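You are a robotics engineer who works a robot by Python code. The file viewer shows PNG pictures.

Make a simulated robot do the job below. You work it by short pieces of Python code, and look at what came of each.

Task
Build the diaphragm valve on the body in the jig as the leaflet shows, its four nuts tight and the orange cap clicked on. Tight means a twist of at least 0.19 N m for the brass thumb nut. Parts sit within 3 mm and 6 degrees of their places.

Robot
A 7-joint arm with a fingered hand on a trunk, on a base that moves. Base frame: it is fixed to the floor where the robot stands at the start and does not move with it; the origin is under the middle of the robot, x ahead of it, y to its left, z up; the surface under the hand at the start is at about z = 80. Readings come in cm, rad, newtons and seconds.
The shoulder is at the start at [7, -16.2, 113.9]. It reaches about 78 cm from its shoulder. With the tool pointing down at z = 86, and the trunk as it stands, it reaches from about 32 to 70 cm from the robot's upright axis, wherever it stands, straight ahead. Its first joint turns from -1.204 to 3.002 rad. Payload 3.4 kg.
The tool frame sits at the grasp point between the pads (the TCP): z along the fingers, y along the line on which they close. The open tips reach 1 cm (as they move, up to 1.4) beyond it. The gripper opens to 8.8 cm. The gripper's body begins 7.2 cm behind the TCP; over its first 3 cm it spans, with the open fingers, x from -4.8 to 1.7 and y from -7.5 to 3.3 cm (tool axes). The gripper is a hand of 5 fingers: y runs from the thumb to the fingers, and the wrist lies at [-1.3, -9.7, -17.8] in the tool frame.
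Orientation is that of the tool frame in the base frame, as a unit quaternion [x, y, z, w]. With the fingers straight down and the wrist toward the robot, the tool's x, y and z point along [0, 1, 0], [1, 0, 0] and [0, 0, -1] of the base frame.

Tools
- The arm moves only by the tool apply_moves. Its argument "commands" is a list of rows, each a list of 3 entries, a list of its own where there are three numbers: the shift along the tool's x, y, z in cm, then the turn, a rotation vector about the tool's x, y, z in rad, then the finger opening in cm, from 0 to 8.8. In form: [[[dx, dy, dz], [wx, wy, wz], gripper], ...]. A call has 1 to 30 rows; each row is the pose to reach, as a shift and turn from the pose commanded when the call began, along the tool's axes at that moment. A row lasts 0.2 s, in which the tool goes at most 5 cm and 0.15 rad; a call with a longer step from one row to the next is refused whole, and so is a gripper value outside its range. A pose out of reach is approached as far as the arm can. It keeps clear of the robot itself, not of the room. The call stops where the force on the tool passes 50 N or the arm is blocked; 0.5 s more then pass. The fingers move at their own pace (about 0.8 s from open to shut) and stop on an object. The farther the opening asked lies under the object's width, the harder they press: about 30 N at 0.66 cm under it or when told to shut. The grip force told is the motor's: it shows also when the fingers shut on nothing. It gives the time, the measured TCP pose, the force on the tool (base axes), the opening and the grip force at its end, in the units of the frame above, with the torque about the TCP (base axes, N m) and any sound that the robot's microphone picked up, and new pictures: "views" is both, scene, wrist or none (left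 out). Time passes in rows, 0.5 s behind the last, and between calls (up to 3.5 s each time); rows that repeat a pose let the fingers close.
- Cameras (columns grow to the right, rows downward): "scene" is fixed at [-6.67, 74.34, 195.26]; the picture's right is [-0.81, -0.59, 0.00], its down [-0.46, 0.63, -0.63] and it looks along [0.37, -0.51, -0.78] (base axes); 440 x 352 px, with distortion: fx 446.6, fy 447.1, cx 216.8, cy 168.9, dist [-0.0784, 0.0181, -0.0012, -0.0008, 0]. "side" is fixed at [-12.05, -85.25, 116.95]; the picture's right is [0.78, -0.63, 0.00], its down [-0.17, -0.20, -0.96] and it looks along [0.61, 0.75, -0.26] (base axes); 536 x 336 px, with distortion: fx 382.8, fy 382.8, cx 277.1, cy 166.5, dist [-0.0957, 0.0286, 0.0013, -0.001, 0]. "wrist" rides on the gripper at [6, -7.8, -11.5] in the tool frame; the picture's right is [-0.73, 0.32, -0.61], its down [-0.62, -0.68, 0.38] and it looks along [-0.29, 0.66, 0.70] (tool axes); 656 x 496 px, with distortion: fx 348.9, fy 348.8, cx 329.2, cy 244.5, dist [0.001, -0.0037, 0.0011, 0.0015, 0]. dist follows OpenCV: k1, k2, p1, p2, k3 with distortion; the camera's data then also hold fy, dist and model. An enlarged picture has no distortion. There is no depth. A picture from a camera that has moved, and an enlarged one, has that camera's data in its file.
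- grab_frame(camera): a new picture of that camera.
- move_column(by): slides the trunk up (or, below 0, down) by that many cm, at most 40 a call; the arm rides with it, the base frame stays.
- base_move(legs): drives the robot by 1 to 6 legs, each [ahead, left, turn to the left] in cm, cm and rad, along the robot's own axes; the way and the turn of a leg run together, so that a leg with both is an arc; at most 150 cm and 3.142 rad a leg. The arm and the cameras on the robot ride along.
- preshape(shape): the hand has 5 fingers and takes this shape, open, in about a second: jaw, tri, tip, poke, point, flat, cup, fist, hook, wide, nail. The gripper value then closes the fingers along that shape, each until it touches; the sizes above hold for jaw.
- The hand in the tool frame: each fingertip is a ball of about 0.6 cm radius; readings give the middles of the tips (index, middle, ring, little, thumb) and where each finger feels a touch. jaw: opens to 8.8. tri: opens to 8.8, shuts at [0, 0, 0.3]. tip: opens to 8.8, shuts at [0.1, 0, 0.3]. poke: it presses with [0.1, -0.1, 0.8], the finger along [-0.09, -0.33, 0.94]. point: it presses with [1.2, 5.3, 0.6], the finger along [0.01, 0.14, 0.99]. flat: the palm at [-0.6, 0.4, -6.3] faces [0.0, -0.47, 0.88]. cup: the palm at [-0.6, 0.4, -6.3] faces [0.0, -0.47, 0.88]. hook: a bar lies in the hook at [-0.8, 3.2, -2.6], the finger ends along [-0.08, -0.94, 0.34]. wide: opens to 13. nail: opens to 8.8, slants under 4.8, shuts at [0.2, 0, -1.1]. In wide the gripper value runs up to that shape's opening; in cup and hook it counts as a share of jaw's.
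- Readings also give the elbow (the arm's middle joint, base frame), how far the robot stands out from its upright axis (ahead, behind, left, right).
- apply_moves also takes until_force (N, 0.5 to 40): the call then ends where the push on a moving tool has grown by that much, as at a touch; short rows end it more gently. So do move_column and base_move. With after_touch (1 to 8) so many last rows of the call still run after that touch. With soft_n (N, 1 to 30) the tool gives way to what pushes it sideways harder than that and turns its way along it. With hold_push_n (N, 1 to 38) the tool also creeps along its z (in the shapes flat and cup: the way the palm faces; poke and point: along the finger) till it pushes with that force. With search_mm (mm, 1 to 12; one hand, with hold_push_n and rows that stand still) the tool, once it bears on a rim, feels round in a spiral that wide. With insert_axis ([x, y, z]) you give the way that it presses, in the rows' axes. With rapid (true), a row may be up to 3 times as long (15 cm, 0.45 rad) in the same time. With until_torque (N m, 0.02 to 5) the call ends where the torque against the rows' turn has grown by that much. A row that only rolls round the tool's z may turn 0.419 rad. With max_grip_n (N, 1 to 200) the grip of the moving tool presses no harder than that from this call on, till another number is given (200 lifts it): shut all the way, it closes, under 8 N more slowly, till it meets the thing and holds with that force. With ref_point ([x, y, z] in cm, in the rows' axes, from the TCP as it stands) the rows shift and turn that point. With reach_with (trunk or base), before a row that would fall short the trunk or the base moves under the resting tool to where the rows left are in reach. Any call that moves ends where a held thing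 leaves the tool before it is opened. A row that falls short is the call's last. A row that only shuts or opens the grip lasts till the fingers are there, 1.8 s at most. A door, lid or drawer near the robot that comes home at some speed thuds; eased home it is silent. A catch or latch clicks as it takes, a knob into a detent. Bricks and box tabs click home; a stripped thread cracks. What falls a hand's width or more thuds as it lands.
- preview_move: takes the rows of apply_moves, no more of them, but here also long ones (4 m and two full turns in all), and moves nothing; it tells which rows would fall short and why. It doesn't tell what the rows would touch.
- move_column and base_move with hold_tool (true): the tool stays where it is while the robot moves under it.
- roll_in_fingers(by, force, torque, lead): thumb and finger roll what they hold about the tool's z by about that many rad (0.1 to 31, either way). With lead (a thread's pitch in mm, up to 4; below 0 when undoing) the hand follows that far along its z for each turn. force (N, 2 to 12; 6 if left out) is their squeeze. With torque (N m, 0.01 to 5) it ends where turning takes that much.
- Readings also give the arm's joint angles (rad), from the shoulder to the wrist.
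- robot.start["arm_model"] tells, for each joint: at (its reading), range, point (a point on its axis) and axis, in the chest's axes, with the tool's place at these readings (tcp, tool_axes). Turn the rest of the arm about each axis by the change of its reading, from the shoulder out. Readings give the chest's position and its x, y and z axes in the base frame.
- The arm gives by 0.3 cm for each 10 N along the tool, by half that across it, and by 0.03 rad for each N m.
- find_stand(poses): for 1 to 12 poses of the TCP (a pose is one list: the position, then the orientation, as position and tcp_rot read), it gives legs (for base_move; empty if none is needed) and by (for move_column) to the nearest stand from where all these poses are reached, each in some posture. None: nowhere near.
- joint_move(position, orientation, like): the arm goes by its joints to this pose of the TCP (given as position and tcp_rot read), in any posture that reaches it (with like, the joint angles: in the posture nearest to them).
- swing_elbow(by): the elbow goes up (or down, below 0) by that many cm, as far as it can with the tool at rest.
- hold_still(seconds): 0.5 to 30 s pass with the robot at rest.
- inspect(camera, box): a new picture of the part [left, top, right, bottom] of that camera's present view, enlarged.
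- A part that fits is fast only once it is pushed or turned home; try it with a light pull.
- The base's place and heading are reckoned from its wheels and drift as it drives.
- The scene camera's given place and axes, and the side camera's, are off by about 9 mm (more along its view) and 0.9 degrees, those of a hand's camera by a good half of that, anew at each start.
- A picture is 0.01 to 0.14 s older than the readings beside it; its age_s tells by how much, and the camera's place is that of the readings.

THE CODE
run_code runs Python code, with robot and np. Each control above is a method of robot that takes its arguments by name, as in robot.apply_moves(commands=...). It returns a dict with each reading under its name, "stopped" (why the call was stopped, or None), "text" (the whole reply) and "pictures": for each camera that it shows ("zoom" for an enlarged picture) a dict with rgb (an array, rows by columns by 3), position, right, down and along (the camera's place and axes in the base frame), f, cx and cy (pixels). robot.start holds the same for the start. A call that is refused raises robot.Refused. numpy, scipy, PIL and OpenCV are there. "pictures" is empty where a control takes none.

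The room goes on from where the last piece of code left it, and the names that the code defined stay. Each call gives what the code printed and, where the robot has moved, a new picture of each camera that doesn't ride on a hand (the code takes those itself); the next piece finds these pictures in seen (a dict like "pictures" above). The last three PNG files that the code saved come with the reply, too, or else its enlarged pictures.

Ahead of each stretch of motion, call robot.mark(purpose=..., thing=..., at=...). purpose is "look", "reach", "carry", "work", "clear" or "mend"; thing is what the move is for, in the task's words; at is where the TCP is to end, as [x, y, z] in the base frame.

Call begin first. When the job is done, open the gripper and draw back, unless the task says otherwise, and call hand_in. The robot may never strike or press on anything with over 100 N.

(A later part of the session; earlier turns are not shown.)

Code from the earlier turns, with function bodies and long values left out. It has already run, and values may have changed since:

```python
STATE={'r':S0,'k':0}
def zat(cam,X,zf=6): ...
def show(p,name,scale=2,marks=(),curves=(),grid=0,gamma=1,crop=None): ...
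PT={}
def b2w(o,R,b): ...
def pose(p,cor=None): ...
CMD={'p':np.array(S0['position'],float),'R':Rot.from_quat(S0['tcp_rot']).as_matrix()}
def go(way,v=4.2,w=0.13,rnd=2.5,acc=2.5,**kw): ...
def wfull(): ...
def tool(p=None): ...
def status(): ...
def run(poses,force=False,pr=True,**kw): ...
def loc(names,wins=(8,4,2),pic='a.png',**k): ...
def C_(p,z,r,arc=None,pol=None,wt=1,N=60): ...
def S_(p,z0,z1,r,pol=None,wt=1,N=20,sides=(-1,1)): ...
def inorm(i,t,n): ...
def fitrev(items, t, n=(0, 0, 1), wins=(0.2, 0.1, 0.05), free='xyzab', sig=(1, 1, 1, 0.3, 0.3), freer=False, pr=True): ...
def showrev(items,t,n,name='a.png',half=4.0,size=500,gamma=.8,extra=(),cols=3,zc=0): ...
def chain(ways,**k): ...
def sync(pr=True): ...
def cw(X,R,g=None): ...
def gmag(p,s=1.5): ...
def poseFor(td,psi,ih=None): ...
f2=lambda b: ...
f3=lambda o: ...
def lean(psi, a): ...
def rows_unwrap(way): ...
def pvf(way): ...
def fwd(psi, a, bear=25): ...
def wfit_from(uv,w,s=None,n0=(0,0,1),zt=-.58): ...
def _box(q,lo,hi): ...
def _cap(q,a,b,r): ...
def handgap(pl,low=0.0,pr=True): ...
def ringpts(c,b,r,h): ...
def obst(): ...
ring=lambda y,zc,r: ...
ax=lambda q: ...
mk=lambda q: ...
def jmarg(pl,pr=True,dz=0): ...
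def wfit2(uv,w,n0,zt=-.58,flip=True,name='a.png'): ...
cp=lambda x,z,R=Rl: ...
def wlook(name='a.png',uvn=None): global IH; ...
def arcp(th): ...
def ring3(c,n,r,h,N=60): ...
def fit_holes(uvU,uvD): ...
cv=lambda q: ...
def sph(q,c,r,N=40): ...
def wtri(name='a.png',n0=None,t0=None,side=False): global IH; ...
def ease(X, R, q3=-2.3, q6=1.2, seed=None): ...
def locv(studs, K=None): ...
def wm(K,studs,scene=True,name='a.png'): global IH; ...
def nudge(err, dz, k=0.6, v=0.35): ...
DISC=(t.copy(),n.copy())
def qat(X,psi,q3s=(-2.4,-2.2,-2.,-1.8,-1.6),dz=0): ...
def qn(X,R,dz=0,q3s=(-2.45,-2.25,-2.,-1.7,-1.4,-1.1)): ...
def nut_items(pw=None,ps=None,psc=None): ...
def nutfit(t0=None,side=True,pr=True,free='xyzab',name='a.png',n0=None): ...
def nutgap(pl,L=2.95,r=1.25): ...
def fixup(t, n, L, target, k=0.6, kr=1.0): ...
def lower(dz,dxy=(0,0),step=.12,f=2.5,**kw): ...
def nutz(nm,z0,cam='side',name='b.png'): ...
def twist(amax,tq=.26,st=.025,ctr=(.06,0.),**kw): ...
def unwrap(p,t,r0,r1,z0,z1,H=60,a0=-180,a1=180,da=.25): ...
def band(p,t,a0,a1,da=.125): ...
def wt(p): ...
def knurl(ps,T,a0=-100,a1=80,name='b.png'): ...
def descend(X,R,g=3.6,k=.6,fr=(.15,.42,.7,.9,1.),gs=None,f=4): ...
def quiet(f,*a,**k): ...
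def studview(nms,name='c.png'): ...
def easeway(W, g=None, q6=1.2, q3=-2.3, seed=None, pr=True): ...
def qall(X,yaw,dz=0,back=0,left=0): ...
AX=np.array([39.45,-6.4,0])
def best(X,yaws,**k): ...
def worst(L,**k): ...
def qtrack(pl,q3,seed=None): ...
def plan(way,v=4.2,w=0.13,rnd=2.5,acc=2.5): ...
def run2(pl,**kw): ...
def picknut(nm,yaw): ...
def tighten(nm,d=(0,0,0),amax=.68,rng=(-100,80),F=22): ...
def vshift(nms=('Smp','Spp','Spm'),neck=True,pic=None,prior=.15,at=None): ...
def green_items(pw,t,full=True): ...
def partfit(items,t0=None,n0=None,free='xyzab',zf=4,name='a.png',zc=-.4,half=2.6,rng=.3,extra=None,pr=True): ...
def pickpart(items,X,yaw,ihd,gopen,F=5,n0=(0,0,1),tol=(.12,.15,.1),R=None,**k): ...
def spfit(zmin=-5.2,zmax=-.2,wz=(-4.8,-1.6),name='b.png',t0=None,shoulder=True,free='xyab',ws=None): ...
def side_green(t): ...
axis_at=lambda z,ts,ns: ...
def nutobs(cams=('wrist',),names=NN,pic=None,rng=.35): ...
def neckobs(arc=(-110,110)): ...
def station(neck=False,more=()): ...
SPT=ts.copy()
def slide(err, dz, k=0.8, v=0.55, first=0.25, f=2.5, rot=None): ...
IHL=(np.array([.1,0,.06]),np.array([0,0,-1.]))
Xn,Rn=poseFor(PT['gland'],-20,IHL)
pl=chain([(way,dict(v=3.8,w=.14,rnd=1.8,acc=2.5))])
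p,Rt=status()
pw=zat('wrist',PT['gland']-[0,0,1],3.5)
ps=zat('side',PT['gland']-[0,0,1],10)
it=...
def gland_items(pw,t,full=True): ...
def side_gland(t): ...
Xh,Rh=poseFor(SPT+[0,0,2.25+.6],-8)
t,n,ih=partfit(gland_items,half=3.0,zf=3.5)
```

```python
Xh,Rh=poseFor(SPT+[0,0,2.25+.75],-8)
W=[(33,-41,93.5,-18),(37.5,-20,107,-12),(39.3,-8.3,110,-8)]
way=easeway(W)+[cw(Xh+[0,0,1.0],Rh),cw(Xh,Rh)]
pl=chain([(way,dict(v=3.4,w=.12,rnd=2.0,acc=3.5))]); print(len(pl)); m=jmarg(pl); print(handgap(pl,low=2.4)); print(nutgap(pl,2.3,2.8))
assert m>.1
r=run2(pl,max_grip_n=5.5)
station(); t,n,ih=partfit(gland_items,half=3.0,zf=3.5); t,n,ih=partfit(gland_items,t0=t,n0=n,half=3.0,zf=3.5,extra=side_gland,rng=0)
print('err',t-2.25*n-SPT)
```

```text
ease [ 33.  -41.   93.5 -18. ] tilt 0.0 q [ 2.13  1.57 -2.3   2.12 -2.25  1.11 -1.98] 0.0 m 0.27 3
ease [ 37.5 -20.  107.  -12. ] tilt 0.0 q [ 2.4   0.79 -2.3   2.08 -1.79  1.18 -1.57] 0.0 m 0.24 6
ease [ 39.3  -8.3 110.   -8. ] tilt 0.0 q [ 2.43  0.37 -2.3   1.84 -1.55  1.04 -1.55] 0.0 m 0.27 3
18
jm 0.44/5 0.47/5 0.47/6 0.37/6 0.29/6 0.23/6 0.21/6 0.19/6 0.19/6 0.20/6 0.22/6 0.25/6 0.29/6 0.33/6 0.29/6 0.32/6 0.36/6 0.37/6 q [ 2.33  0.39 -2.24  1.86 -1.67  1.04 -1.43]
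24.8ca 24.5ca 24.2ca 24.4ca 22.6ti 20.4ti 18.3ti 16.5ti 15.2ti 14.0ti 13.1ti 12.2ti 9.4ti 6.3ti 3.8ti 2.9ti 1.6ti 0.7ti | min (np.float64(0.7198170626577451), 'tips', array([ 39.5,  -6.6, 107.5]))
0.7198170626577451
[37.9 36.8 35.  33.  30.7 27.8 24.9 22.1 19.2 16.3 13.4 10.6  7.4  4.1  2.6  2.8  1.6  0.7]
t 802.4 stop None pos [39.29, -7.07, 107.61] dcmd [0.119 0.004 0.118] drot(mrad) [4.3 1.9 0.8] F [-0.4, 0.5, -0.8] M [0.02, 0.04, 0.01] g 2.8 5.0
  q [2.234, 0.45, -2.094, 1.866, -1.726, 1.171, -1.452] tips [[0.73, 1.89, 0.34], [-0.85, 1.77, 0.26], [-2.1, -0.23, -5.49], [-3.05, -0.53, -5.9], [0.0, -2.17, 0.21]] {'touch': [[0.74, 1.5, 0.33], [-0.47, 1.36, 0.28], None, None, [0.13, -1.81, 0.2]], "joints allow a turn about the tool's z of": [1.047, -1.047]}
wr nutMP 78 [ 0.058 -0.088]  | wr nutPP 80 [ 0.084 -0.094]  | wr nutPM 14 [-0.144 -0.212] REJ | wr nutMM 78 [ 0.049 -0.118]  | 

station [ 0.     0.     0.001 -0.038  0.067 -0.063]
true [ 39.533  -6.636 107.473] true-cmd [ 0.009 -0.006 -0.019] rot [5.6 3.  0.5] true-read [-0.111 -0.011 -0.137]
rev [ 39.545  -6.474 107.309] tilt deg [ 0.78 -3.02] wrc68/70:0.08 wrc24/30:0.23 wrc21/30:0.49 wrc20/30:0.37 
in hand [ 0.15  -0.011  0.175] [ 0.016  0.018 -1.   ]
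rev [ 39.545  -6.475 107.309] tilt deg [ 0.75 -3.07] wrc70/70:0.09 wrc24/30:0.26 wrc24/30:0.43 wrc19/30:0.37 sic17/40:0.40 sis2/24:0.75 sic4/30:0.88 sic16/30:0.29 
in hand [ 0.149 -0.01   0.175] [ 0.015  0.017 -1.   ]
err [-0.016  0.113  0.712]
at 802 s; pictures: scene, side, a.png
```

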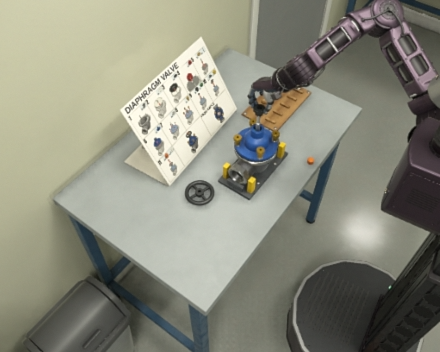

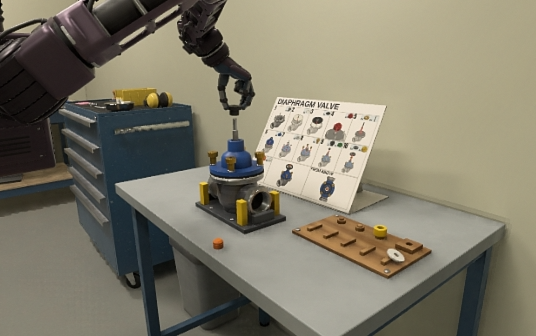

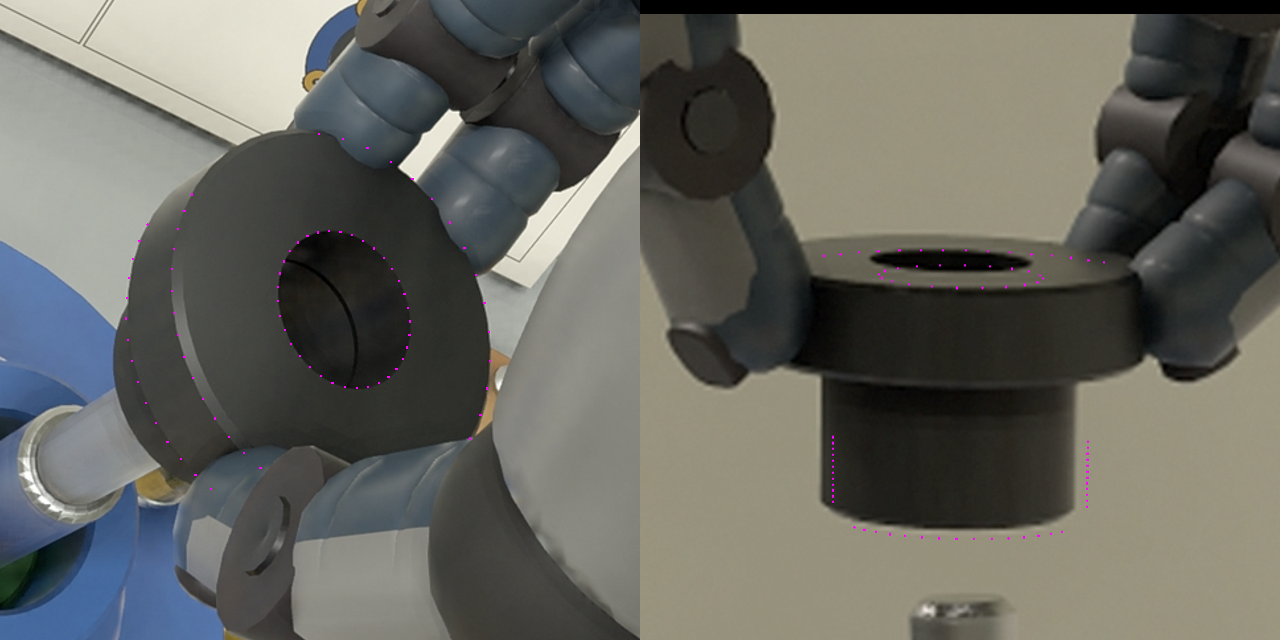

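```python
def fit2(items,side,t0=None,n0=None,half=3.0,zf=3.5,zc=-.6,name='a.png',rng=.3,srng=.35):
    t,n,ih=quiet(partfit,items,t0=t0,n0=n0,half=half,zf=zf,zc=zc,name=name,rng=rng,pr=False) if False else partfit(items,t0=t0,n0=n0,half=half,zf=zf,zc=zc,name=name,rng=rng,pr=False)
    p,Rt=tool(); pw=zat('wrist',t+zc*n,zf); o=pose(pw)[0]; u=(t-o)/np.linalg.norm(t-o); si=side(t); ps=si[0]['p']; gx,gy=gmag(ps,1.5); H,W=gx.shape[:2]; sc=[]
    ss=np.arange(-srng,srng+1e-6,.01)
    for s in ss:
        v=0
        for i in si:
            i.pop('th',None); uv,nr=inorm(i,t+u*s,n); ix=np.clip(np.round(uv[:,0]).astype(int),0,W-1); iy=np.clip(np.round(uv[:,1]).astype(int),0,H-1)
            v+=np.sqrt(np.linalg.norm(gx[iy,ix]*nr[:,0,None]+gy[iy,ix]*nr[:,1,None],axis=-1)).sum()
        sc.append(v)
    s=ss[int(np.argmax(sc))]; k=1+s/np.linalg.norm(t-o); it=items(pw,t,True)
    for i in it: i['r']*=k; i['z']=i.get('z',0)*k
    for i in si: i['wt']*=2
    t,n=fitrev(it+si,t+u*s,n,wins=(.06,.04),free='xyzab'); showrev(it+si,t,n,name,half=half,size=640,zc=zc,gamma=.6)
    ih=(Rt.T@(t-p),Rt.T@n); print('depth corr %.2f in hand'%s,ih[0],ih[1]); return t,n,ih
t,n,ih=fit2(gland_items,side_gland,t0=t,n0=n); print('err',t-2.25*n-SPT)
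ts,ns=spfit(shoulder=False,t0=SPT,wz=(-4.6,-2.0))
```

```text
in hand [ 0.146 -0.005  0.183] [ 0.016  0.015 -1.   ]
rev [ 39.459  -6.406 107.454] tilt deg [ 0.85 -3.2 ] wrc69/70:0.09 wrc24/30:0.45 wrc24/30:0.39 wrc20/30:0.32 sic40/40:0.13 sis24/24:0.15 sic0/30:1.20 sic28/30:0.13 
depth corr -0.18 in hand [ 0.215 -0.105  0.034] [ 0.013  0.019 -1.   ]
err [-0.106  0.188  0.857]
rev [ 39.473  -6.403 104.35 ] tilt deg [0.   0.05] wrs42/48:0.22 wrs48/48:0.07 sis24/48:0.05 sis46/48:0.12
at 802 s; pictures: a.png, b.png
```

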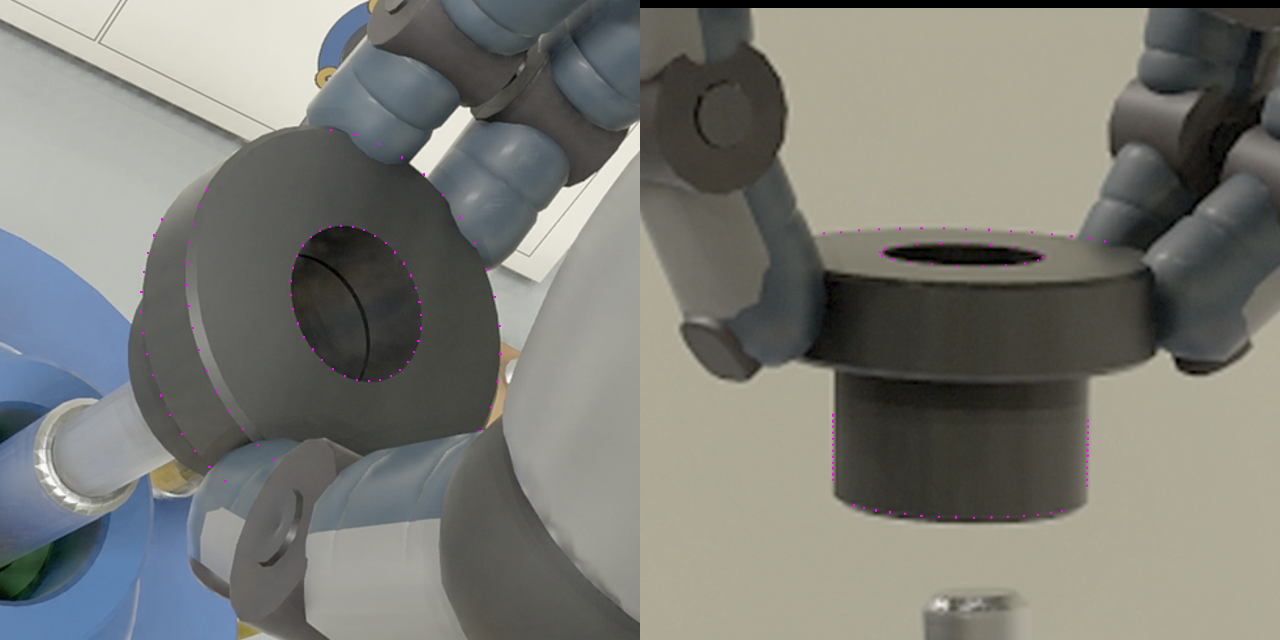

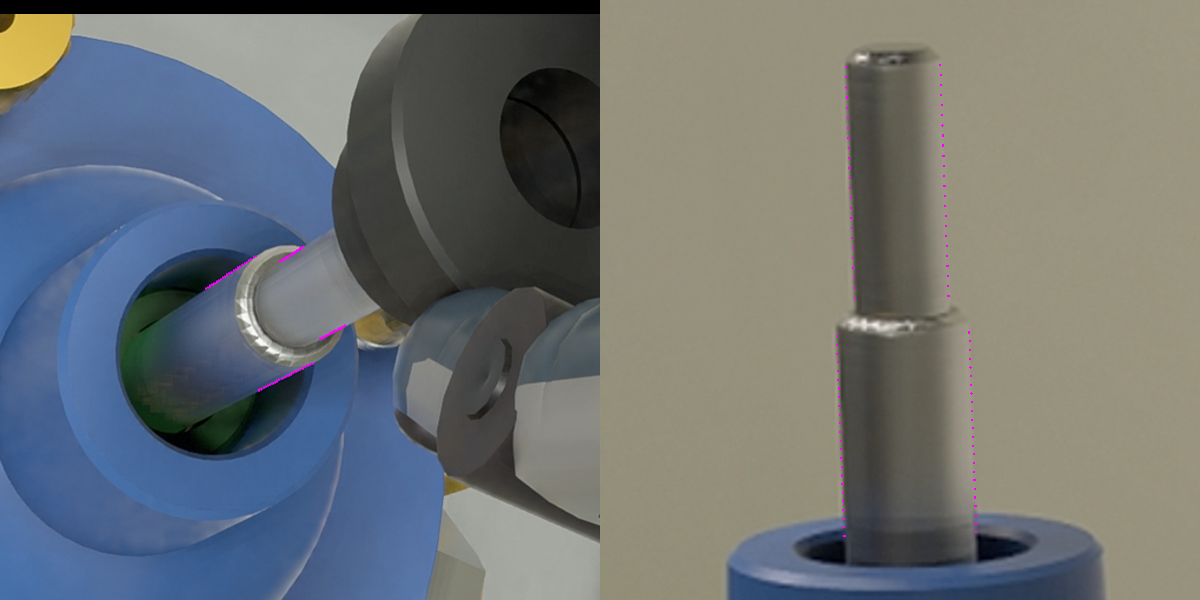

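```python
IH=ih; SPT=ts.copy(); SPN=ns.copy()
def thread(t,n,L,zfoot,k=.7,kr=1.,v=.7,f=3.5,first=.3,ax=None):
    ax=SPT if ax is None else ax; foot=t-L*n
    c1=fixup(t,n,L,np.r_[ax[:2],foot[2]-min(first,(foot[2]-zfoot)/2)],k=k,kr=kr); c2=fixup(t,n,L,np.r_[ax[:2],zfoot],k=k,kr=kr)
    pl=chain([([c1],dict(v=.3,w=.035,acc=1)),([c2],dict(v=v,acc=2))]); r=run(pl,until_force=f)
    if r['stopped']: sync()
    return r
r=thread(t,n,2.28,102.0)
station(); t,n,ih=fit2(gland_items,side_gland); print('err',t-2.28*n-np.r_[SPT[:2],101.55])
```

```text
t 804.6 stop None pos [39.26, -7.18, 104.41] dcmd [ 0.073 -0.109  0.083] drot(mrad) [-0.4  0.8  2.8] F [-0.2, -0.3, 0.1] M [0.02, -0.01, -0.01] g 2.8 5.2
  q [2.185, 0.408, -2.136, 1.894, -1.819, 1.183, -1.379] tips [[0.73, 1.89, 0.34], [-0.85, 1.77, 0.26], [-2.1, -0.23, -5.49], [-3.05, -0.53, -5.9], [0.0, -2.17, 0.21]] {'touch': [[0.72, 1.56, 0.4], [-0.5, 1.34, 0.34], None, None, [0.05, -1.82, 0.22]], "joints allow a turn about the tool's z of": [1.047, -1.047]}
wr nutMP 79 [-0.102  0.007]  | wr nutPP 80 [-0.129  0.004]  | wr nutPM 26 [0.126 0.013] REJ | wr nutMM 69 [-0.11   0.019]  | 

station [ 0.    -0.001  0.     0.076 -0.005  0.034]
true [ 39.491  -6.73  104.212] true-cmd [-0.057 -0.103 -0.115] rot [-1.1  2.6  0.9] true-read [-0.132  0.005 -0.198]
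in hand [ 0.147 -0.003  0.185] [ 0.019  0.019 -1.   ]
rev [ 39.421  -6.502 104.174] tilt deg [-0.34  0.29] wrc69/70:0.10 wrc24/30:0.32 wrc22/30:0.35 wrc21/30:0.51 sic30/40:0.21 sis24/24:0.06 sic0/30:1.18 sic19/30:0.18 
depth corr -0.17 in hand [ 0.216 -0.101  0.038] [ 0.011  0.014 -1.   ]
err [-0.039 -0.11   0.344]
at 805 s; pictures: scene, side, a.png
```

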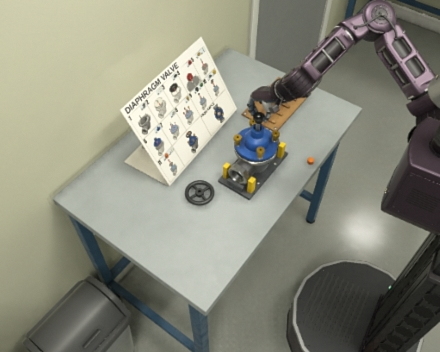

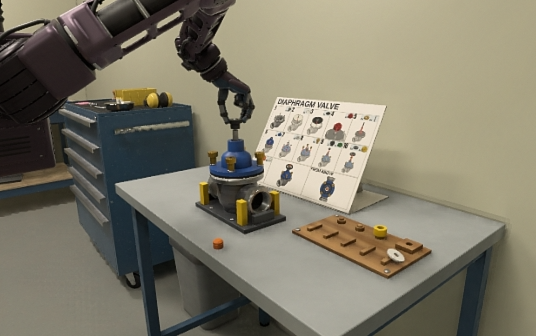

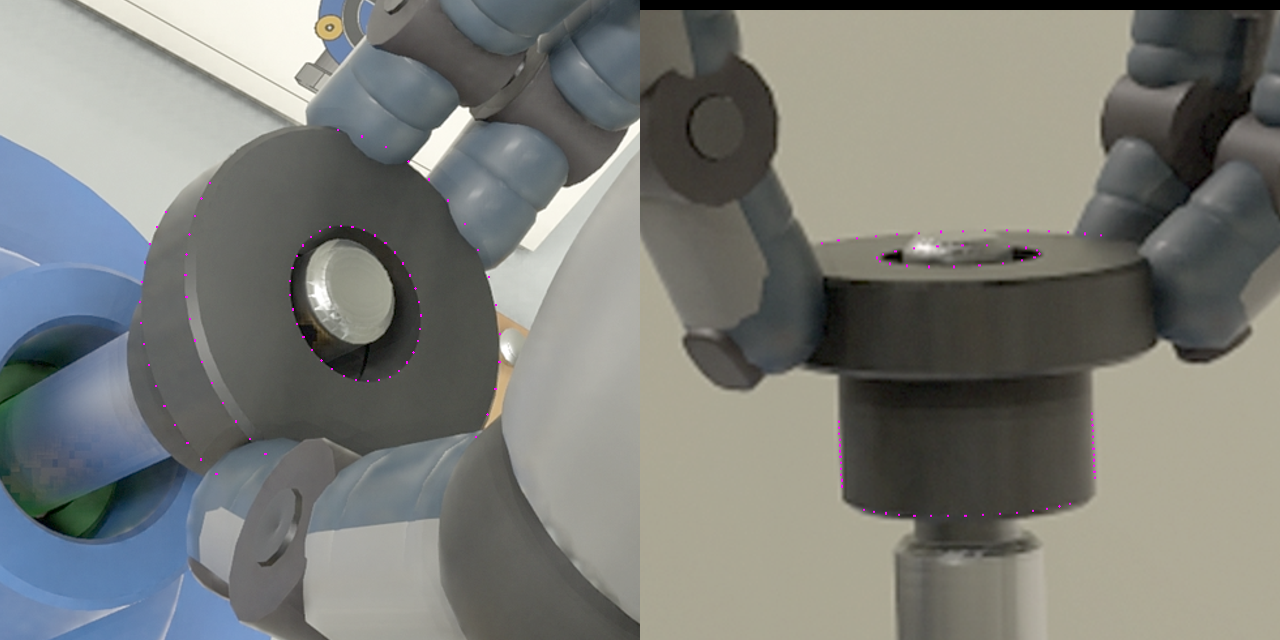

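```python
IH=ih
r=thread(t,n,2.28,97.5,k=.9,kr=.5,v=.45,first=.1,ax=SPT+[.02,.03,0])
station(); t,n,ih=fit2(gland_items,lambda t:side_gland(t)[:1]+side_gland(t)[3:]); print('err',t-np.r_[SPT[:2],99.92])
show(zat('side',PT['neck']+[0,0,1],10),'b.png',1.6,gamma=.6)
```

```text
t 807.5 stop None pos [39.22, -7.1, 100.06] dcmd [-0.028 -0.152  0.139] drot(mrad) [-1.6 -3.6 -0. ] F [0.2, -1.9, 2.0] M [0.05, 0.04, 0.01] g 2.7 5.7
  q [2.108, 0.382, -2.189, 1.908, -1.927, 1.147, -1.279] tips [[0.76, 1.68, 0.25], [-0.8, 1.55, 0.35], [-2.1, -0.23, -5.49], [-3.05, -0.53, -5.9], [-0.14, -2.05, 0.2]] {'touch': [[0.4, 1.78, 0.78], [-0.47, 1.41, 0.82], None, None, [-0.09, -2.01, 0.5]], "joints allow a turn about the tool's z of": [1.222, -0.873]}
wr nutMP 80 [ 0.    -0.161]  | wr nutPP 80 [ 0.046 -0.167]  | wr nutPM 16 [-0.233 -0.181] REJ | wr nutMM 67 [-0.    -0.202]  | 

station [ 0.     0.     0.     0.016  0.132 -0.065]
true [39.578 -6.622 99.972] true-cmd [-0.031 -0.131  0.05 ] rot [-4.2 -4.2  0.1] true-read [-0.004  0.021 -0.088]
in hand [ 0.321 -0.209 -0.251] [-0.028  0.087 -0.996]
rev [39.569 -6.41  99.98 ] tilt deg [ 3.36 -2.24] wrc21/70:0.45 wrc19/30:0.24 wrc24/30:0.26 wrc11/30:0.13 sic18/40:0.42 sic8/30:0.14 
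depth corr 0.30 in hand [ 0.208 -0.038 -0.008] [-0.024  0.088 -0.996]
err [ 0.096 -0.007  0.06 ]
at 808 s; pictures: scene, side, a.png, b.png
```

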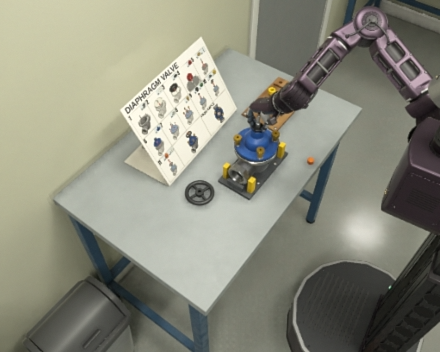

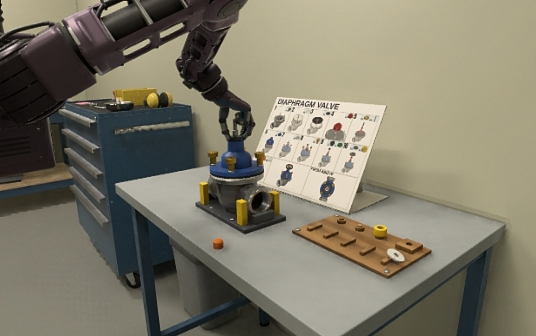

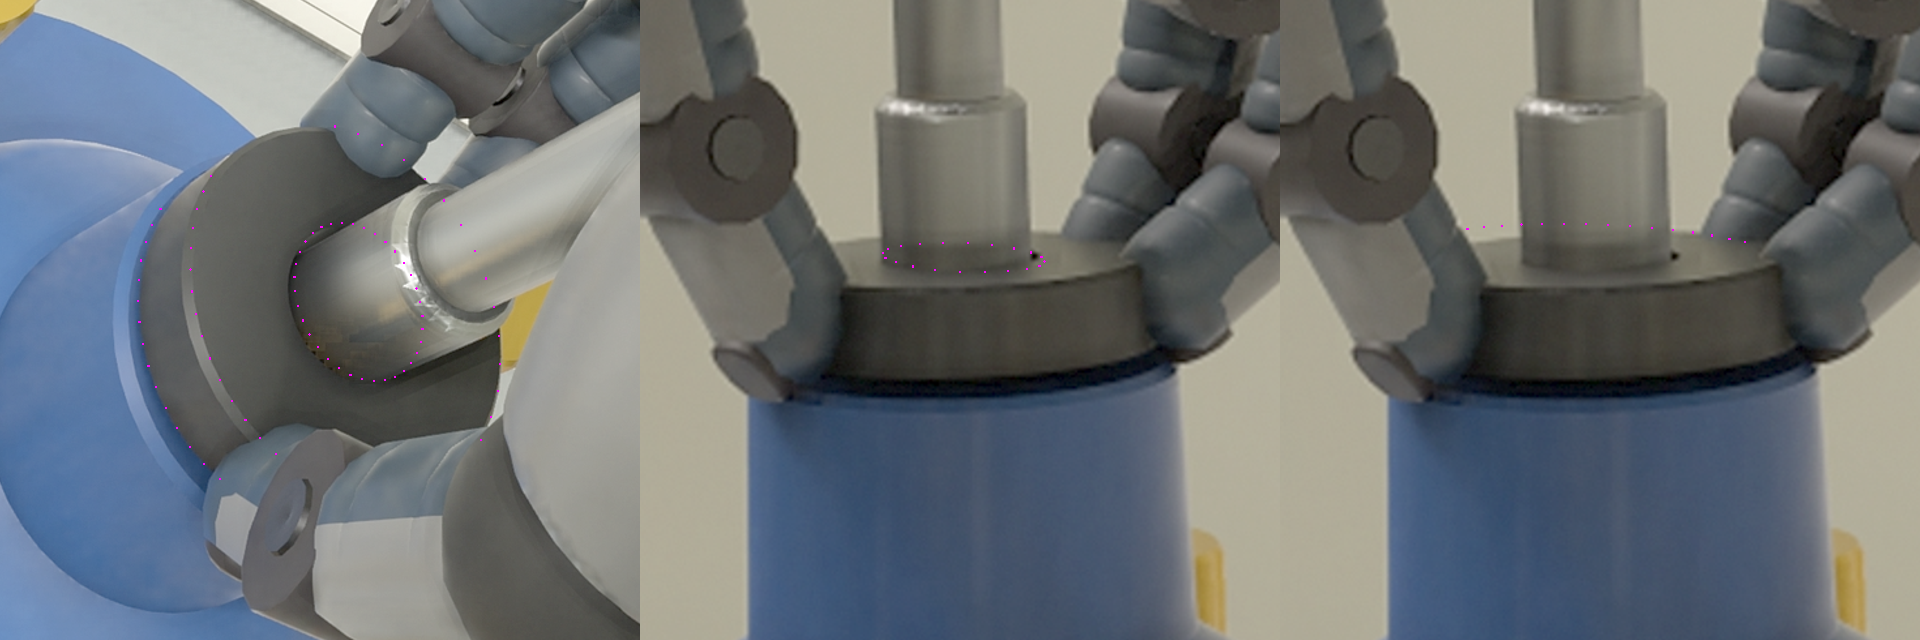

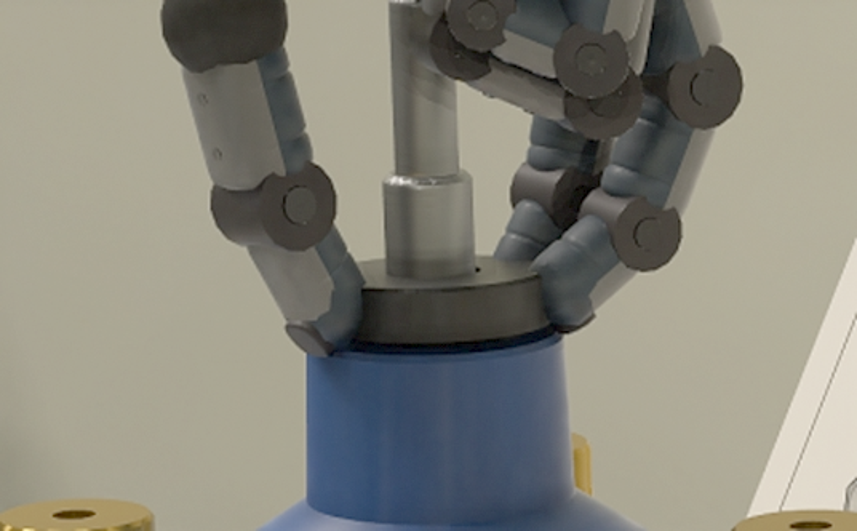

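```python
robot.mark(purpose='clear',thing='black gland',at=[float(v) for v in CMD['p']])
r=run([(CMD['p'].copy(),CMD['R'],5.2)])
ps=zat('side',PT['neck']+[0,0,.8],14); it=[C_(ps,0,1.74,arc=[(120,240)],N=30),S_(ps,-.15,-.8,1.795,N=12),C_(ps,-.07,1.795,arc=[(-70,70)],N=30),C_(ps,-.87,1.795,arc=[(-70,70)],N=30)]
tg,ng=fitrev(it,np.r_[SPT[:2],99.95],wins=(.15,.08,.04),free='xyz',sig=(.03,.03,1,1,1)); showrev(it,tg,ng,'a.png',half=2.6,size=700,gamma=.6)
ys=list(range(-70,30,10)); print(ys)
for nm,X in (('yellow',PT['yellow']),('wheel',PT['wheel']),('wheel+4',PT['wheel']+[0,0,4]),('ax',AX+[0,0,104])):
    print('%-6s'%nm,' '.join(f2(qall(X,y)) for y in ys))
```

```text
t 809.1 stop None pos [39.28, -7.12, 99.86] dcmd [ 0.032 -0.172 -0.061] drot(mrad) [-4.2 -0.6  1.5] F [0.0, 0.0, 0.1] M [0.0, 0.0, 0.03] g 5.17 0.1
  q [2.108, 0.386, -2.19, 1.909, -1.927, 1.145, -1.281] tips [[0.84, 3.22, 0.32], [-0.82, 3.12, 0.26], [-2.12, -0.66, -4.69], [-3.13, -0.71, -5.2], [0.06, -3.3, 0.19]] {'mean force': [-0.36, -0.7, 1.05], "joints allow a turn about the tool's z of": [1.222, -1.047]}
rev [39.715 -6.14  99.886] tilt deg [0. 0.] sic19/30:0.15 sis24/24:0.08 sic22/30:0.07 sic4/30:0.54 
[-70, -60, -50, -40, -30, -20, -10, 0, 10, 20]
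yellow  0.38/6  0.48/6  0.59/6  0.70/6  0.81/6  0.86/7  0.48/7  0.04/7  0.38/7  0.48/4
wheel     --      --      --      --      --      --      --    0.05/2  0.16/2  0.21/2
wheel+4    --      --      --      --      --      --    0.02/2  0.14/2  0.22/2  0.27/2
ax     -0.12/6 -0.03/6  0.07/6  0.16/6  0.24/6  0.33/6  0.42/6  0.51/6  0.61/6  0.62/4
at 809 s; pictures: scene, side, a.png
```

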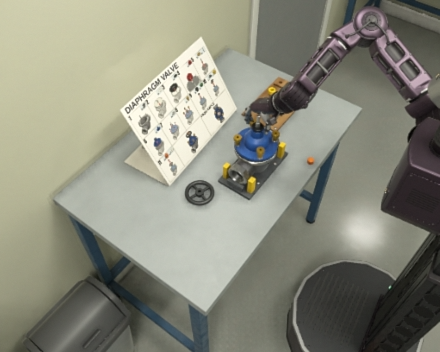

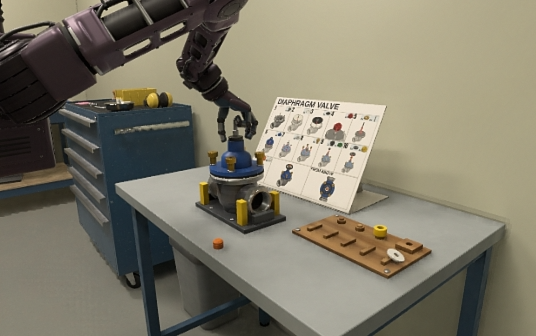

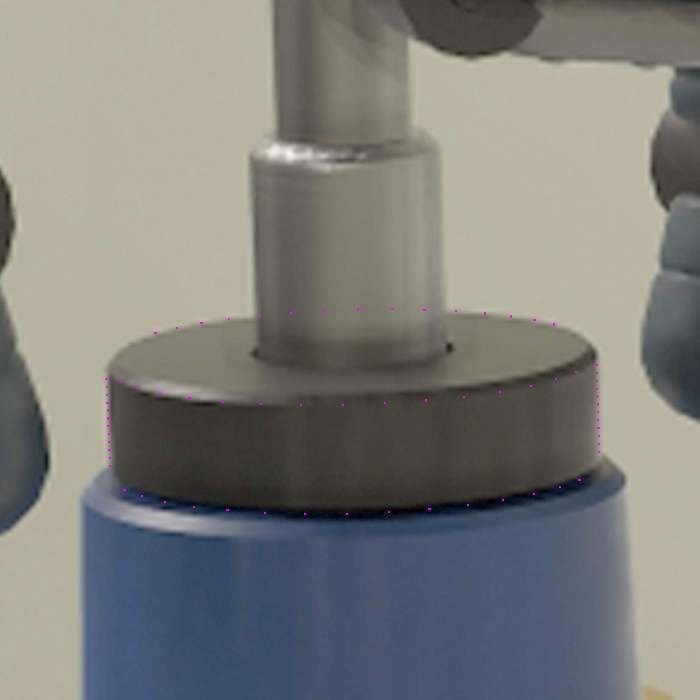

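```python
IHY=(np.array([.12,-.02,-.2]),np.array([0,0,-1.]))
Xn,Rn=poseFor(PT['yellow'],-32,IHY)
W=[(39.5,-6.6,106.6,-8),(43,-15,106,-14),(50.5,-32,95.5,-27),(*(Xn+[0,0,3.0]),-32)]
way=easeway(W,g=5.0); way[0]=(CMD['p']+[0,0,7.4],CMD['R'],5.0)
pl=chain([(way,dict(v=3.8,w=.14,rnd=1.8,acc=2.5))]); print(len(pl)); m=jmarg(pl); g_=handgap(pl[2:]); print([np.round(b2w(a,b,STATE['b'])[0],1) for a,b,c in pl[:5]])
assert m>.15 and g_>1
robot.mark(purpose='reach',thing='yellow spacer',at=[float(v) for v in cw(Xn,Rn)[0]])
r=run2(pl)
quiet(loc,['yellow'],pic=None,pol=None,wins=(14,6,3,2)); p,Rt=status(); print('yellow in tool',Rt.T@(PT['yellow']-p))
pw=zat('wrist',PT['yellow']-[0,0,.8],4); ps=zat('side',PT['yellow']-[0,0,.8],14)
it=[C_(pw,0,.75),C_(pw,0,1.33),C_(pw,-1.5,1.4,arc=[(-70,70)]),C_(pw,-.08,1.4,arc=[(-70,70)]),C_(ps,0,.75),C_(ps,-1.5,1.4,arc=[(-70,70)]),S_(ps,-.15,-1.4,1.4,N=10)]
t,n=fitrev(it,PT['yellow'],wins=(.08,.05,.03),free='xyz',freer=True); showrev(it,t,n,half=2.5,size=600,gamma=1,zc=-.8)
```

```text
ease [ 39.5  -6.6 106.6  -8. ] tilt 0.0 q [ 2.35  0.32 -2.3   1.84 -1.62  1.03 -1.45] 0.0 m 0.27 3
ease [ 43 -15 106 -14] tilt 0.0 q [ 2.29  0.54 -2.3   1.8  -1.72  1.09 -1.56] 0.0 m 0.27 3
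ease [ 50.5 -32.   95.5 -27. ] tilt 0.0 q [ 1.95  0.79 -2.3   1.44 -1.92  0.96 -1.72] 0.0 m 0.27 3
ease [ 53.7 -40.   85.8 -32. ] tilt 0.0 q [ 1.64  0.73 -2.3   0.99 -1.83  0.7  -1.88] 0.0 m 0.27 3
16
jm 0.35/6 0.36/6 0.36/6 0.33/6 0.31/6 0.29/6 0.30/6 0.31/6 0.34/6 0.33/6 0.37/6 0.43/6 0.50/6 0.57/6 0.64/6 0.67/6 q [ 1.6   0.75 -2.19  0.99 -1.89  0.74 -1.9 ]
2.8ti 3.0ti 4.9ti 7.1th 9.3th 10.4ca 10.9ca 12.1ca 14.0ti 15.3ti 16.2ca 16.3ca 16.9ca 17.0ca | min (np.float64(0.0), 'tips', array([ 39.7,  -6.7, 103.5]))
[array([ 39.6,  -6.5, 101.3]), array([ 39.6,  -6.5, 104.2]), array([ 39.8,  -6.9, 107.1]), array([ 41.1, -10.1, 106.8]), array([ 42.3, -13.4, 106.3])]
Traceback (most recent call last):
  File "code300", line 6, in <module>
    assert m>.15 and g_>1
           ^^^^^^^^^^^^^^
AssertionError
at 809 s; pictures: none, as the robot has not moved
```

```python
robot.mark(purpose='reach',thing='yellow spacer',at=[float(v) for v in cw(Xn,Rn)[0]])
r=run2(pl)
quiet(loc,['yellow'],pic=None,pol=None,wins=(14,6,3,2)); p,Rt=status(); print('yellow in tool',Rt.T@(PT['yellow']-p))
pw=zat('wrist',PT['yellow']-[0,0,.8],4); ps=zat('side',PT['yellow']-[0,0,.8],14)
it=[C_(pw,0,.75),C_(pw,0,1.33),C_(pw,-1.5,1.4,arc=[(-70,70)]),C_(pw,-.08,1.4,arc=[(-70,70)]),C_(ps,0,.75),C_(ps,-1.5,1.4,arc=[(-70,70)]),S_(ps,-.15,-1.4,1.4,N=10)]
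t,n=fitrev(it,PT['yellow'],wins=(.08,.05,.03),free='xyz',freer=True); showrev(it,t,n,half=2.5,size=600,gamma=1,zc=-.8)
discW=[zat('wrist',DISC[0] if isinstance(DISC,tuple) else DISC['t'],4)] if False else []
print(DISC); show(wfull(),'b.png',1.3,gamma=.8)
```

```text
t 812.7 stop None pos [52.86, -40.54, 85.62] dcmd [-0.1    0.111 -0.176] drot(mrad) [4.3 4.6 0.4] F [-0.6, 0.0, -0.9] M [0.0, -0.03, -0.01] g 4.99 0.1
  q [1.595, 0.771, -2.149, 1.021, -1.925, 0.773, -1.89] tips [[0.79, 3.03, 0.39], [-0.82, 3.12, 0.26], [-2.07, -0.57, -4.58], [-3.13, -0.71, -5.2], [-0.01, -3.21, 0.2]] {"joints allow a turn about the tool's z of": [0.698, -0.524]}
yellow X=[ 53.753 -39.859  82.996] r=0.752 rms=0.18 n=80 d [0.011 0.068 0.   ]
station [-0.     0.    -0.    -0.013 -0.042  0.023]
true [ 53.577 -39.893  85.526] true-cmd [-0.115  0.151 -0.27 ] rot [4.9 7.  0.8] true-read [-0.014  0.041 -0.094]
yellow in tool [0.06  0.18  2.528]
rev [ 53.75  -39.934  82.991] tilt deg [0. 0.] wrc60/60:0.16 wrc35/60:0.09 wrc60/60:0.07 wrc57/60:0.04 sic60/60:0.16 sic60/60:0.25 sis20/20:0.12 ('r', array([0.754, 1.327, 1.39 , 1.392, 0.756, 1.389, 1.398]))
(array([ 47.926, -47.966,  81.732]), array([ 0.19 , -0.367,  0.911]))
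at 813 s; pictures: scene, side, a.png, b.png
```

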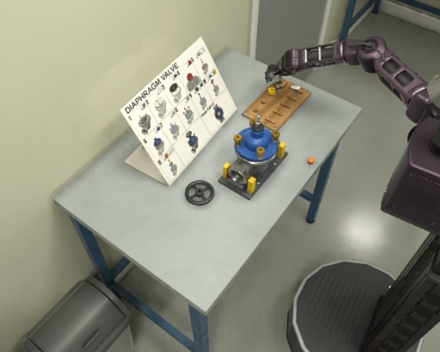

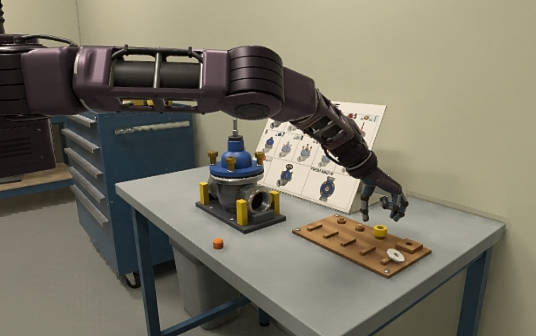

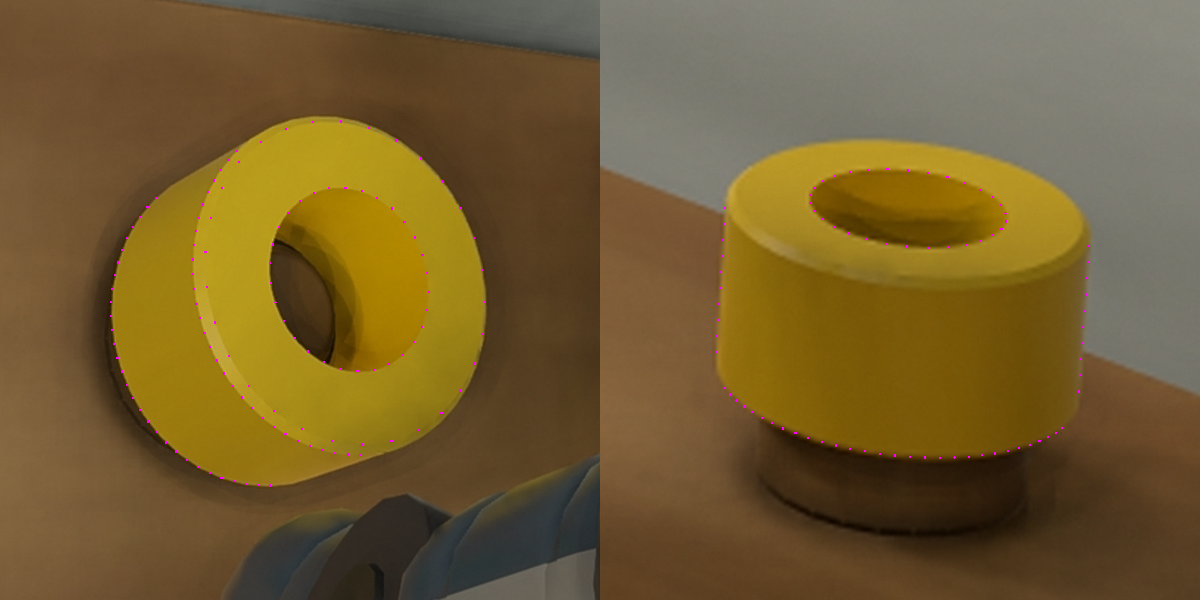

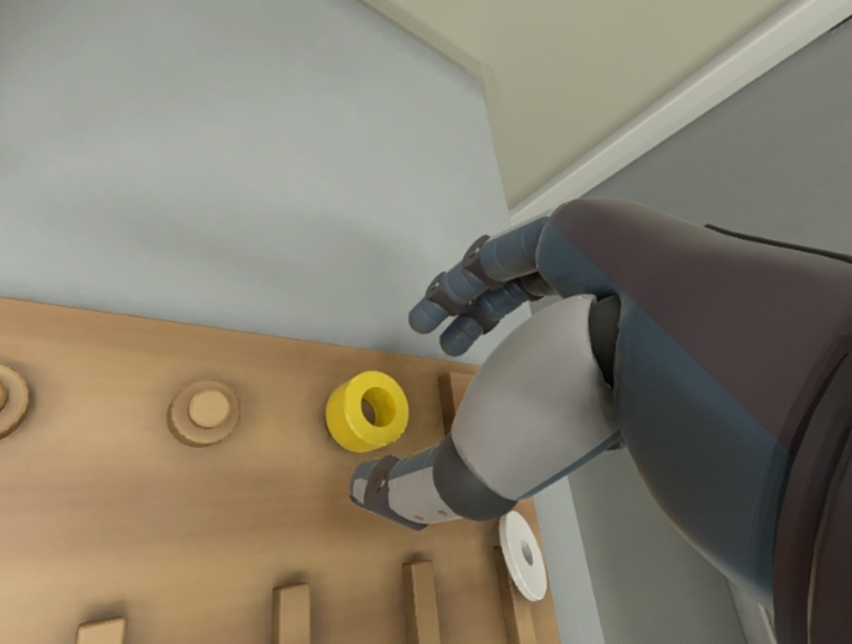

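```python
discW=[zat('wrist',DISC[0],4)]
def yellow_items(pw,t,full=True):
    it=[C_(pw,0,.754,N=70)]
    if full: it+=[C_(pw,-.08,1.392,arc=[(-60,35)],N=30,wt=.7),C_(pw,-1.5,1.39,arc=[(-65,40)],N=30),C_(pw,0,1.327,arc=[(110,250)],N=30,wt=.7)]
    return it
def side_yellow(t):
    ps=zat('side',t-[0,0,.7],12); return [C_(ps,0,.754,N=40),C_(ps,-1.5,1.39,arc=[(-60,60)],N=30),C_(ps,0,1.33,arc=[(130,230)],N=30)]
t,n,ih=pickpart(yellow_items,PT['yellow'],-32,IHY,4.0,F=6,half=2.8,zf=3.5,zc=-.7)
IH=ih; Xh,Rh=poseFor(SPT+[0,0,1.5+.7],-8)
robot.mark(purpose='carry',thing='yellow spacer',at=[float(v) for v in cw(Xh,Rh)[0]])
r=go([(CMD['p']+[0,0,2.4],CMD['R'],0.0)],v=.8,acc=2,max_grip_n=6)
t,n,ih=partfit(yellow_items,half=2.8,zf=3.5,zc=-.7); IH=ih
```

```text
t 814.4 stop None pos [53.01, -40.71, 82.85] dcmd [-0.023  0.026  0.004] drot(mrad) [3.5 1.9 0.3] F [-0.2, 0.6, -0.1] M [-0.01, 0.0, 0.02] g 3.99 0.0
  q [1.517, 0.735, -2.142, 0.937, -1.922, 0.712, -1.89] tips [[0.74, 2.61, 0.35], [-0.7, 2.54, 0.29], [-2.07, -0.55, -4.67], [-3.13, -0.71, -5.2], [-0.02, -2.59, 0.19]] {"joints allow a turn about the tool's z of": [0.698, -0.349]}
rev [ 53.741 -39.94   83.045] tilt deg [0. 0.] wrc70/70:0.09 wrc30/30:0.04 wrc30/30:0.12 wrc23/30:0.13 
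in hand [ 0.149 -0.067 -0.305] [-0.001 -0.005 -1.   ]
d [ 0.029 -0.047 -0.105]
t 815.1 stop None pos [53.03, -40.69, 82.86] dcmd [ 0.01   0.006 -0.08 ] drot(mrad) [3.5 1.9 0.3] F [0.0, -0.2, 0.2] M [0.01, -0.01, -0.01] g 3.61 0.2
  q [1.522, 0.74, -2.143, 0.949, -1.93, 0.717, -1.88] tips [[0.67, 2.33, 0.28], [-0.76, 2.39, 0.34], [-2.07, -0.55, -4.67], [-3.0, -0.65, -5.25], [-0.08, -2.42, 0.19]] {"joints allow a turn about the tool's z of": [0.698, -0.349]}
rev [ 53.727 -39.896  82.998] tilt deg [0. 0.] wrc70/70:0.07 wrc30/30:0.07 wrc30/30:0.08 wrc24/30:0.10 
in hand [ 0.171  0.054 -0.207] [ 0.002 -0.005 -1.   ]
d [ 0.051  0.074 -0.007]
t 816.5 stop None pos [53.05, -40.68, 82.9] dcmd [ 0.03   0.016 -0.04 ] drot(mrad) [5.3 2.9 0.3] F [0.7, -0.2, 1.1] M [0.01, -0.03, 0.0] g 1.99 4.3
  q [1.522, 0.74, -2.143, 0.949, -1.93, 0.717, -1.881] tips [[0.7, 1.42, 0.43], [-0.69, 1.4, 0.25], [-2.12, -0.61, -4.77], [-3.05, -0.65, -5.36], [-0.02, -1.89, 0.29]] {'mean force': [0.36, -0.14, 0.05], 'touch': [[0.66, 1.05, 0.42], [-0.36, 1.16, 0.32], None, None, [0.13, -1.37, 0.26]], "joints allow a turn about the tool's z of": [0.698, -0.349]}
rev [ 53.606 -39.779  83.003] tilt deg [0.01 0.12] wrc70/70:0.06 wrc26/30:0.10 wrc26/30:0.06 wrc25/30:0.13 
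in hand [ 0.18  -0.117 -0.177] [ 0.004 -0.005 -1.   ]
t 817.9 stop None pos [53.1, -40.7, 85.37] dcmd [ 0.08  -0.004  0.03 ] drot(mrad) [4.3 4.6 0.3] F [1.2, -0.3, 0.0] M [0.01, -0.02, -0.03] g 1.95 6.2
  q [1.58, 0.766, -2.138, 0.998, -1.923, 0.764, -1.901] tips [[0.7, 1.42, 0.43], [-0.82, 1.38, 0.28], [-2.11, -0.33, -5.35], [-3.13, -0.48, -5.75], [-0.03, -1.9, 0.19]] {'touch': [[0.5, 1.13, 0.39], [-0.5, 1.03, 0.27], None, None, [0.13, -1.35, 0.25]], "joints allow a turn about the tool's z of": [0.698, -0.349]}
rev [ 53.631 -39.77   85.38 ] tilt deg [1.04 1.08] wrc67/70:0.07 wrc26/30:0.11 wrc27/30:0.08 wrc24/30:0.12 
in hand [ 0.183 -0.127 -0.161] [ 0.025  0.001 -1.   ]
at 818 s; pictures: scene, side, a.png
```

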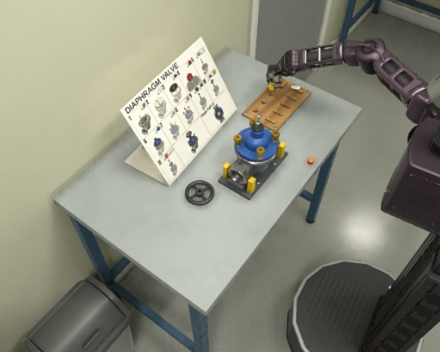

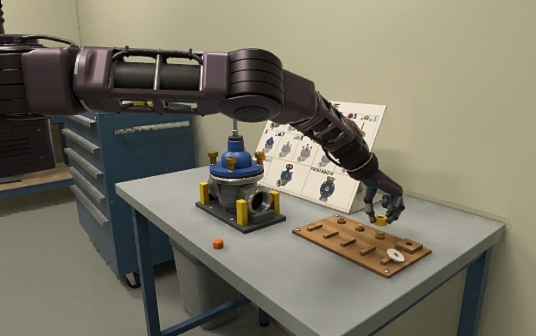

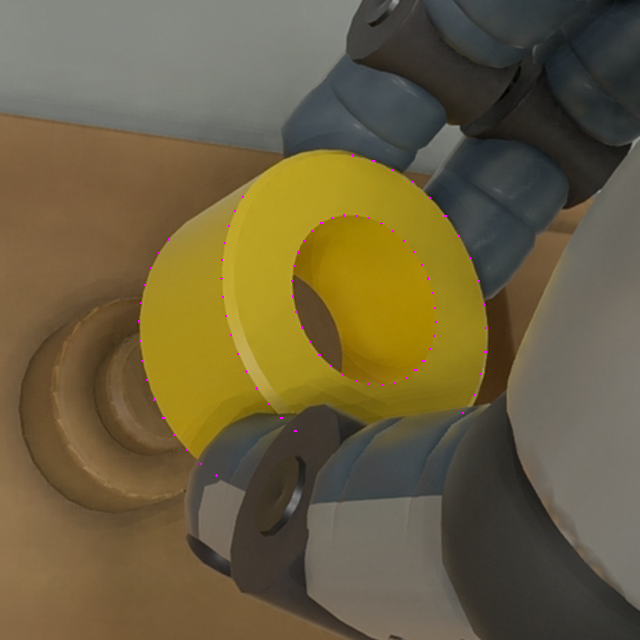

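```python
IH=(ih[0],np.array([.018,.005,-1.])); Xh,Rh=poseFor(SPT+[0,0,1.5+.7],-8)
W=[(51.3,-34.5,94.5,-28),(45,-18,105.5,-16),(40.3,-7.7,109,-9)]
way=easeway(W)+[cw(Xh+[0,0,1.0],Rh),cw(Xh,Rh)]
pl=chain([(way,dict(v=3.3,w=.12,rnd=2.0,acc=3.5))]); print(len(pl)); m=jmarg(pl); print(handgap(pl,low=1.6)); print(nutgap(pl,1.5,2.6))
assert m>.1
r=run2(pl,max_grip_n=5.5)
station(); t,n,ih=fit2(yellow_items,side_yellow,half=2.8); print('err',t-1.5*n-SPT)
```

```text
ease [ 51.3 -34.5  94.5 -28. ] tilt 0.0 q [ 1.92  0.8  -2.3   1.37 -1.9   0.92 -1.78] 0.0 m 0.27 3
ease [ 45.  -18.  105.5 -16. ] tilt 0.0 q [ 2.25  0.59 -2.3   1.73 -1.74  1.09 -1.63] 0.0 m 0.27 3
ease [ 40.3  -7.7 109.   -9. ] tilt 0.0 q [ 2.39  0.34 -2.3   1.79 -1.55  1.04 -1.54] 0.0 m 0.27 3
17
jm 0.64/6 0.59/6 0.53/6 0.46/6 0.40/6 0.35/6 0.35/6 0.32/6 0.29/6 0.33/6 0.32/6 0.32/6 0.33/6 0.35/6 0.30/6 0.32/6 0.32/6 q [ 2.29  0.37 -2.22  1.85 -1.69  1.09 -1.43]
16.9ca 16.8ca 16.7ca 17.2ca 16.8th 14.8ca 13.1ca 12.0ca 11.4ca 11.0th 8.9th 6.9th 4.4ti 2.7ti 2.6ti 1.3ti 0.4ti | min (np.float64(0.42917788262003986), 'tips', array([ 39.6,  -6.6, 106.4]))
0.42917788262003986
[32.6 31.6 30.  28.2 26.1 23.4 20.6 17.9 15.1 12.4  9.6  6.6  3.5  2.6  2.9  1.6  0.7]
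t 821.7 stop None pos [39.24, -7.03, 106.59] dcmd [0.028 0.024 0.204] drot(mrad) [ 0.6 -3.6 -2.3] F [-0.5, 0.9, -1.0] M [0.0, -0.01, -0.02] g 1.91 5.7
  q [2.229, 0.41, -2.121, 1.861, -1.738, 1.182, -1.438] tips [[0.68, 1.41, 0.29], [-0.72, 1.35, 0.27], [-2.2, -0.4, -5.51], [-3.06, -0.53, -5.92], [0.04, -1.93, 0.23]] {'touch': [[0.58, 1.03, 0.27], [-0.48, 0.96, 0.31], None, None, [0.07, -1.4, 0.33]], "joints allow a turn about the tool's z of": [1.047, -1.047]}
wr nutMP 79 [ 0.065 -0.054]  | wr nutPP 80 [ 0.075 -0.055]  | wr nutPM 13 [-0.342 -0.339] REJ | wr nutMM 78 [ 0.063 -0.062]  | 

station [ 0.     0.     0.    -0.051  0.044 -0.02 ]
true [ 39.553  -6.534 106.407] true-cmd [-0.018  0.063  0.021] rot [ 1.7 -0.7 -1.1] true-read [-0.045  0.039 -0.183]
in hand [ 0.193 -0.122 -0.142] [ 0.006 -0.016 -1.   ]
rev [ 39.443  -6.313 106.579] tilt deg [-1.2  -0.66] wrc51/70:0.12 wrc26/30:0.13 wrc25/30:0.07 wrc26/30:0.10 sic40/40:0.12 sic11/30:0.75 sic28/30:0.11 
depth corr -0.03 in hand [ 0.207 -0.139 -0.169] [ 0.006 -0.014 -1.   ]
err [0.001 0.107 0.73 ]
at 822 s; pictures: scene, side, a.png
```

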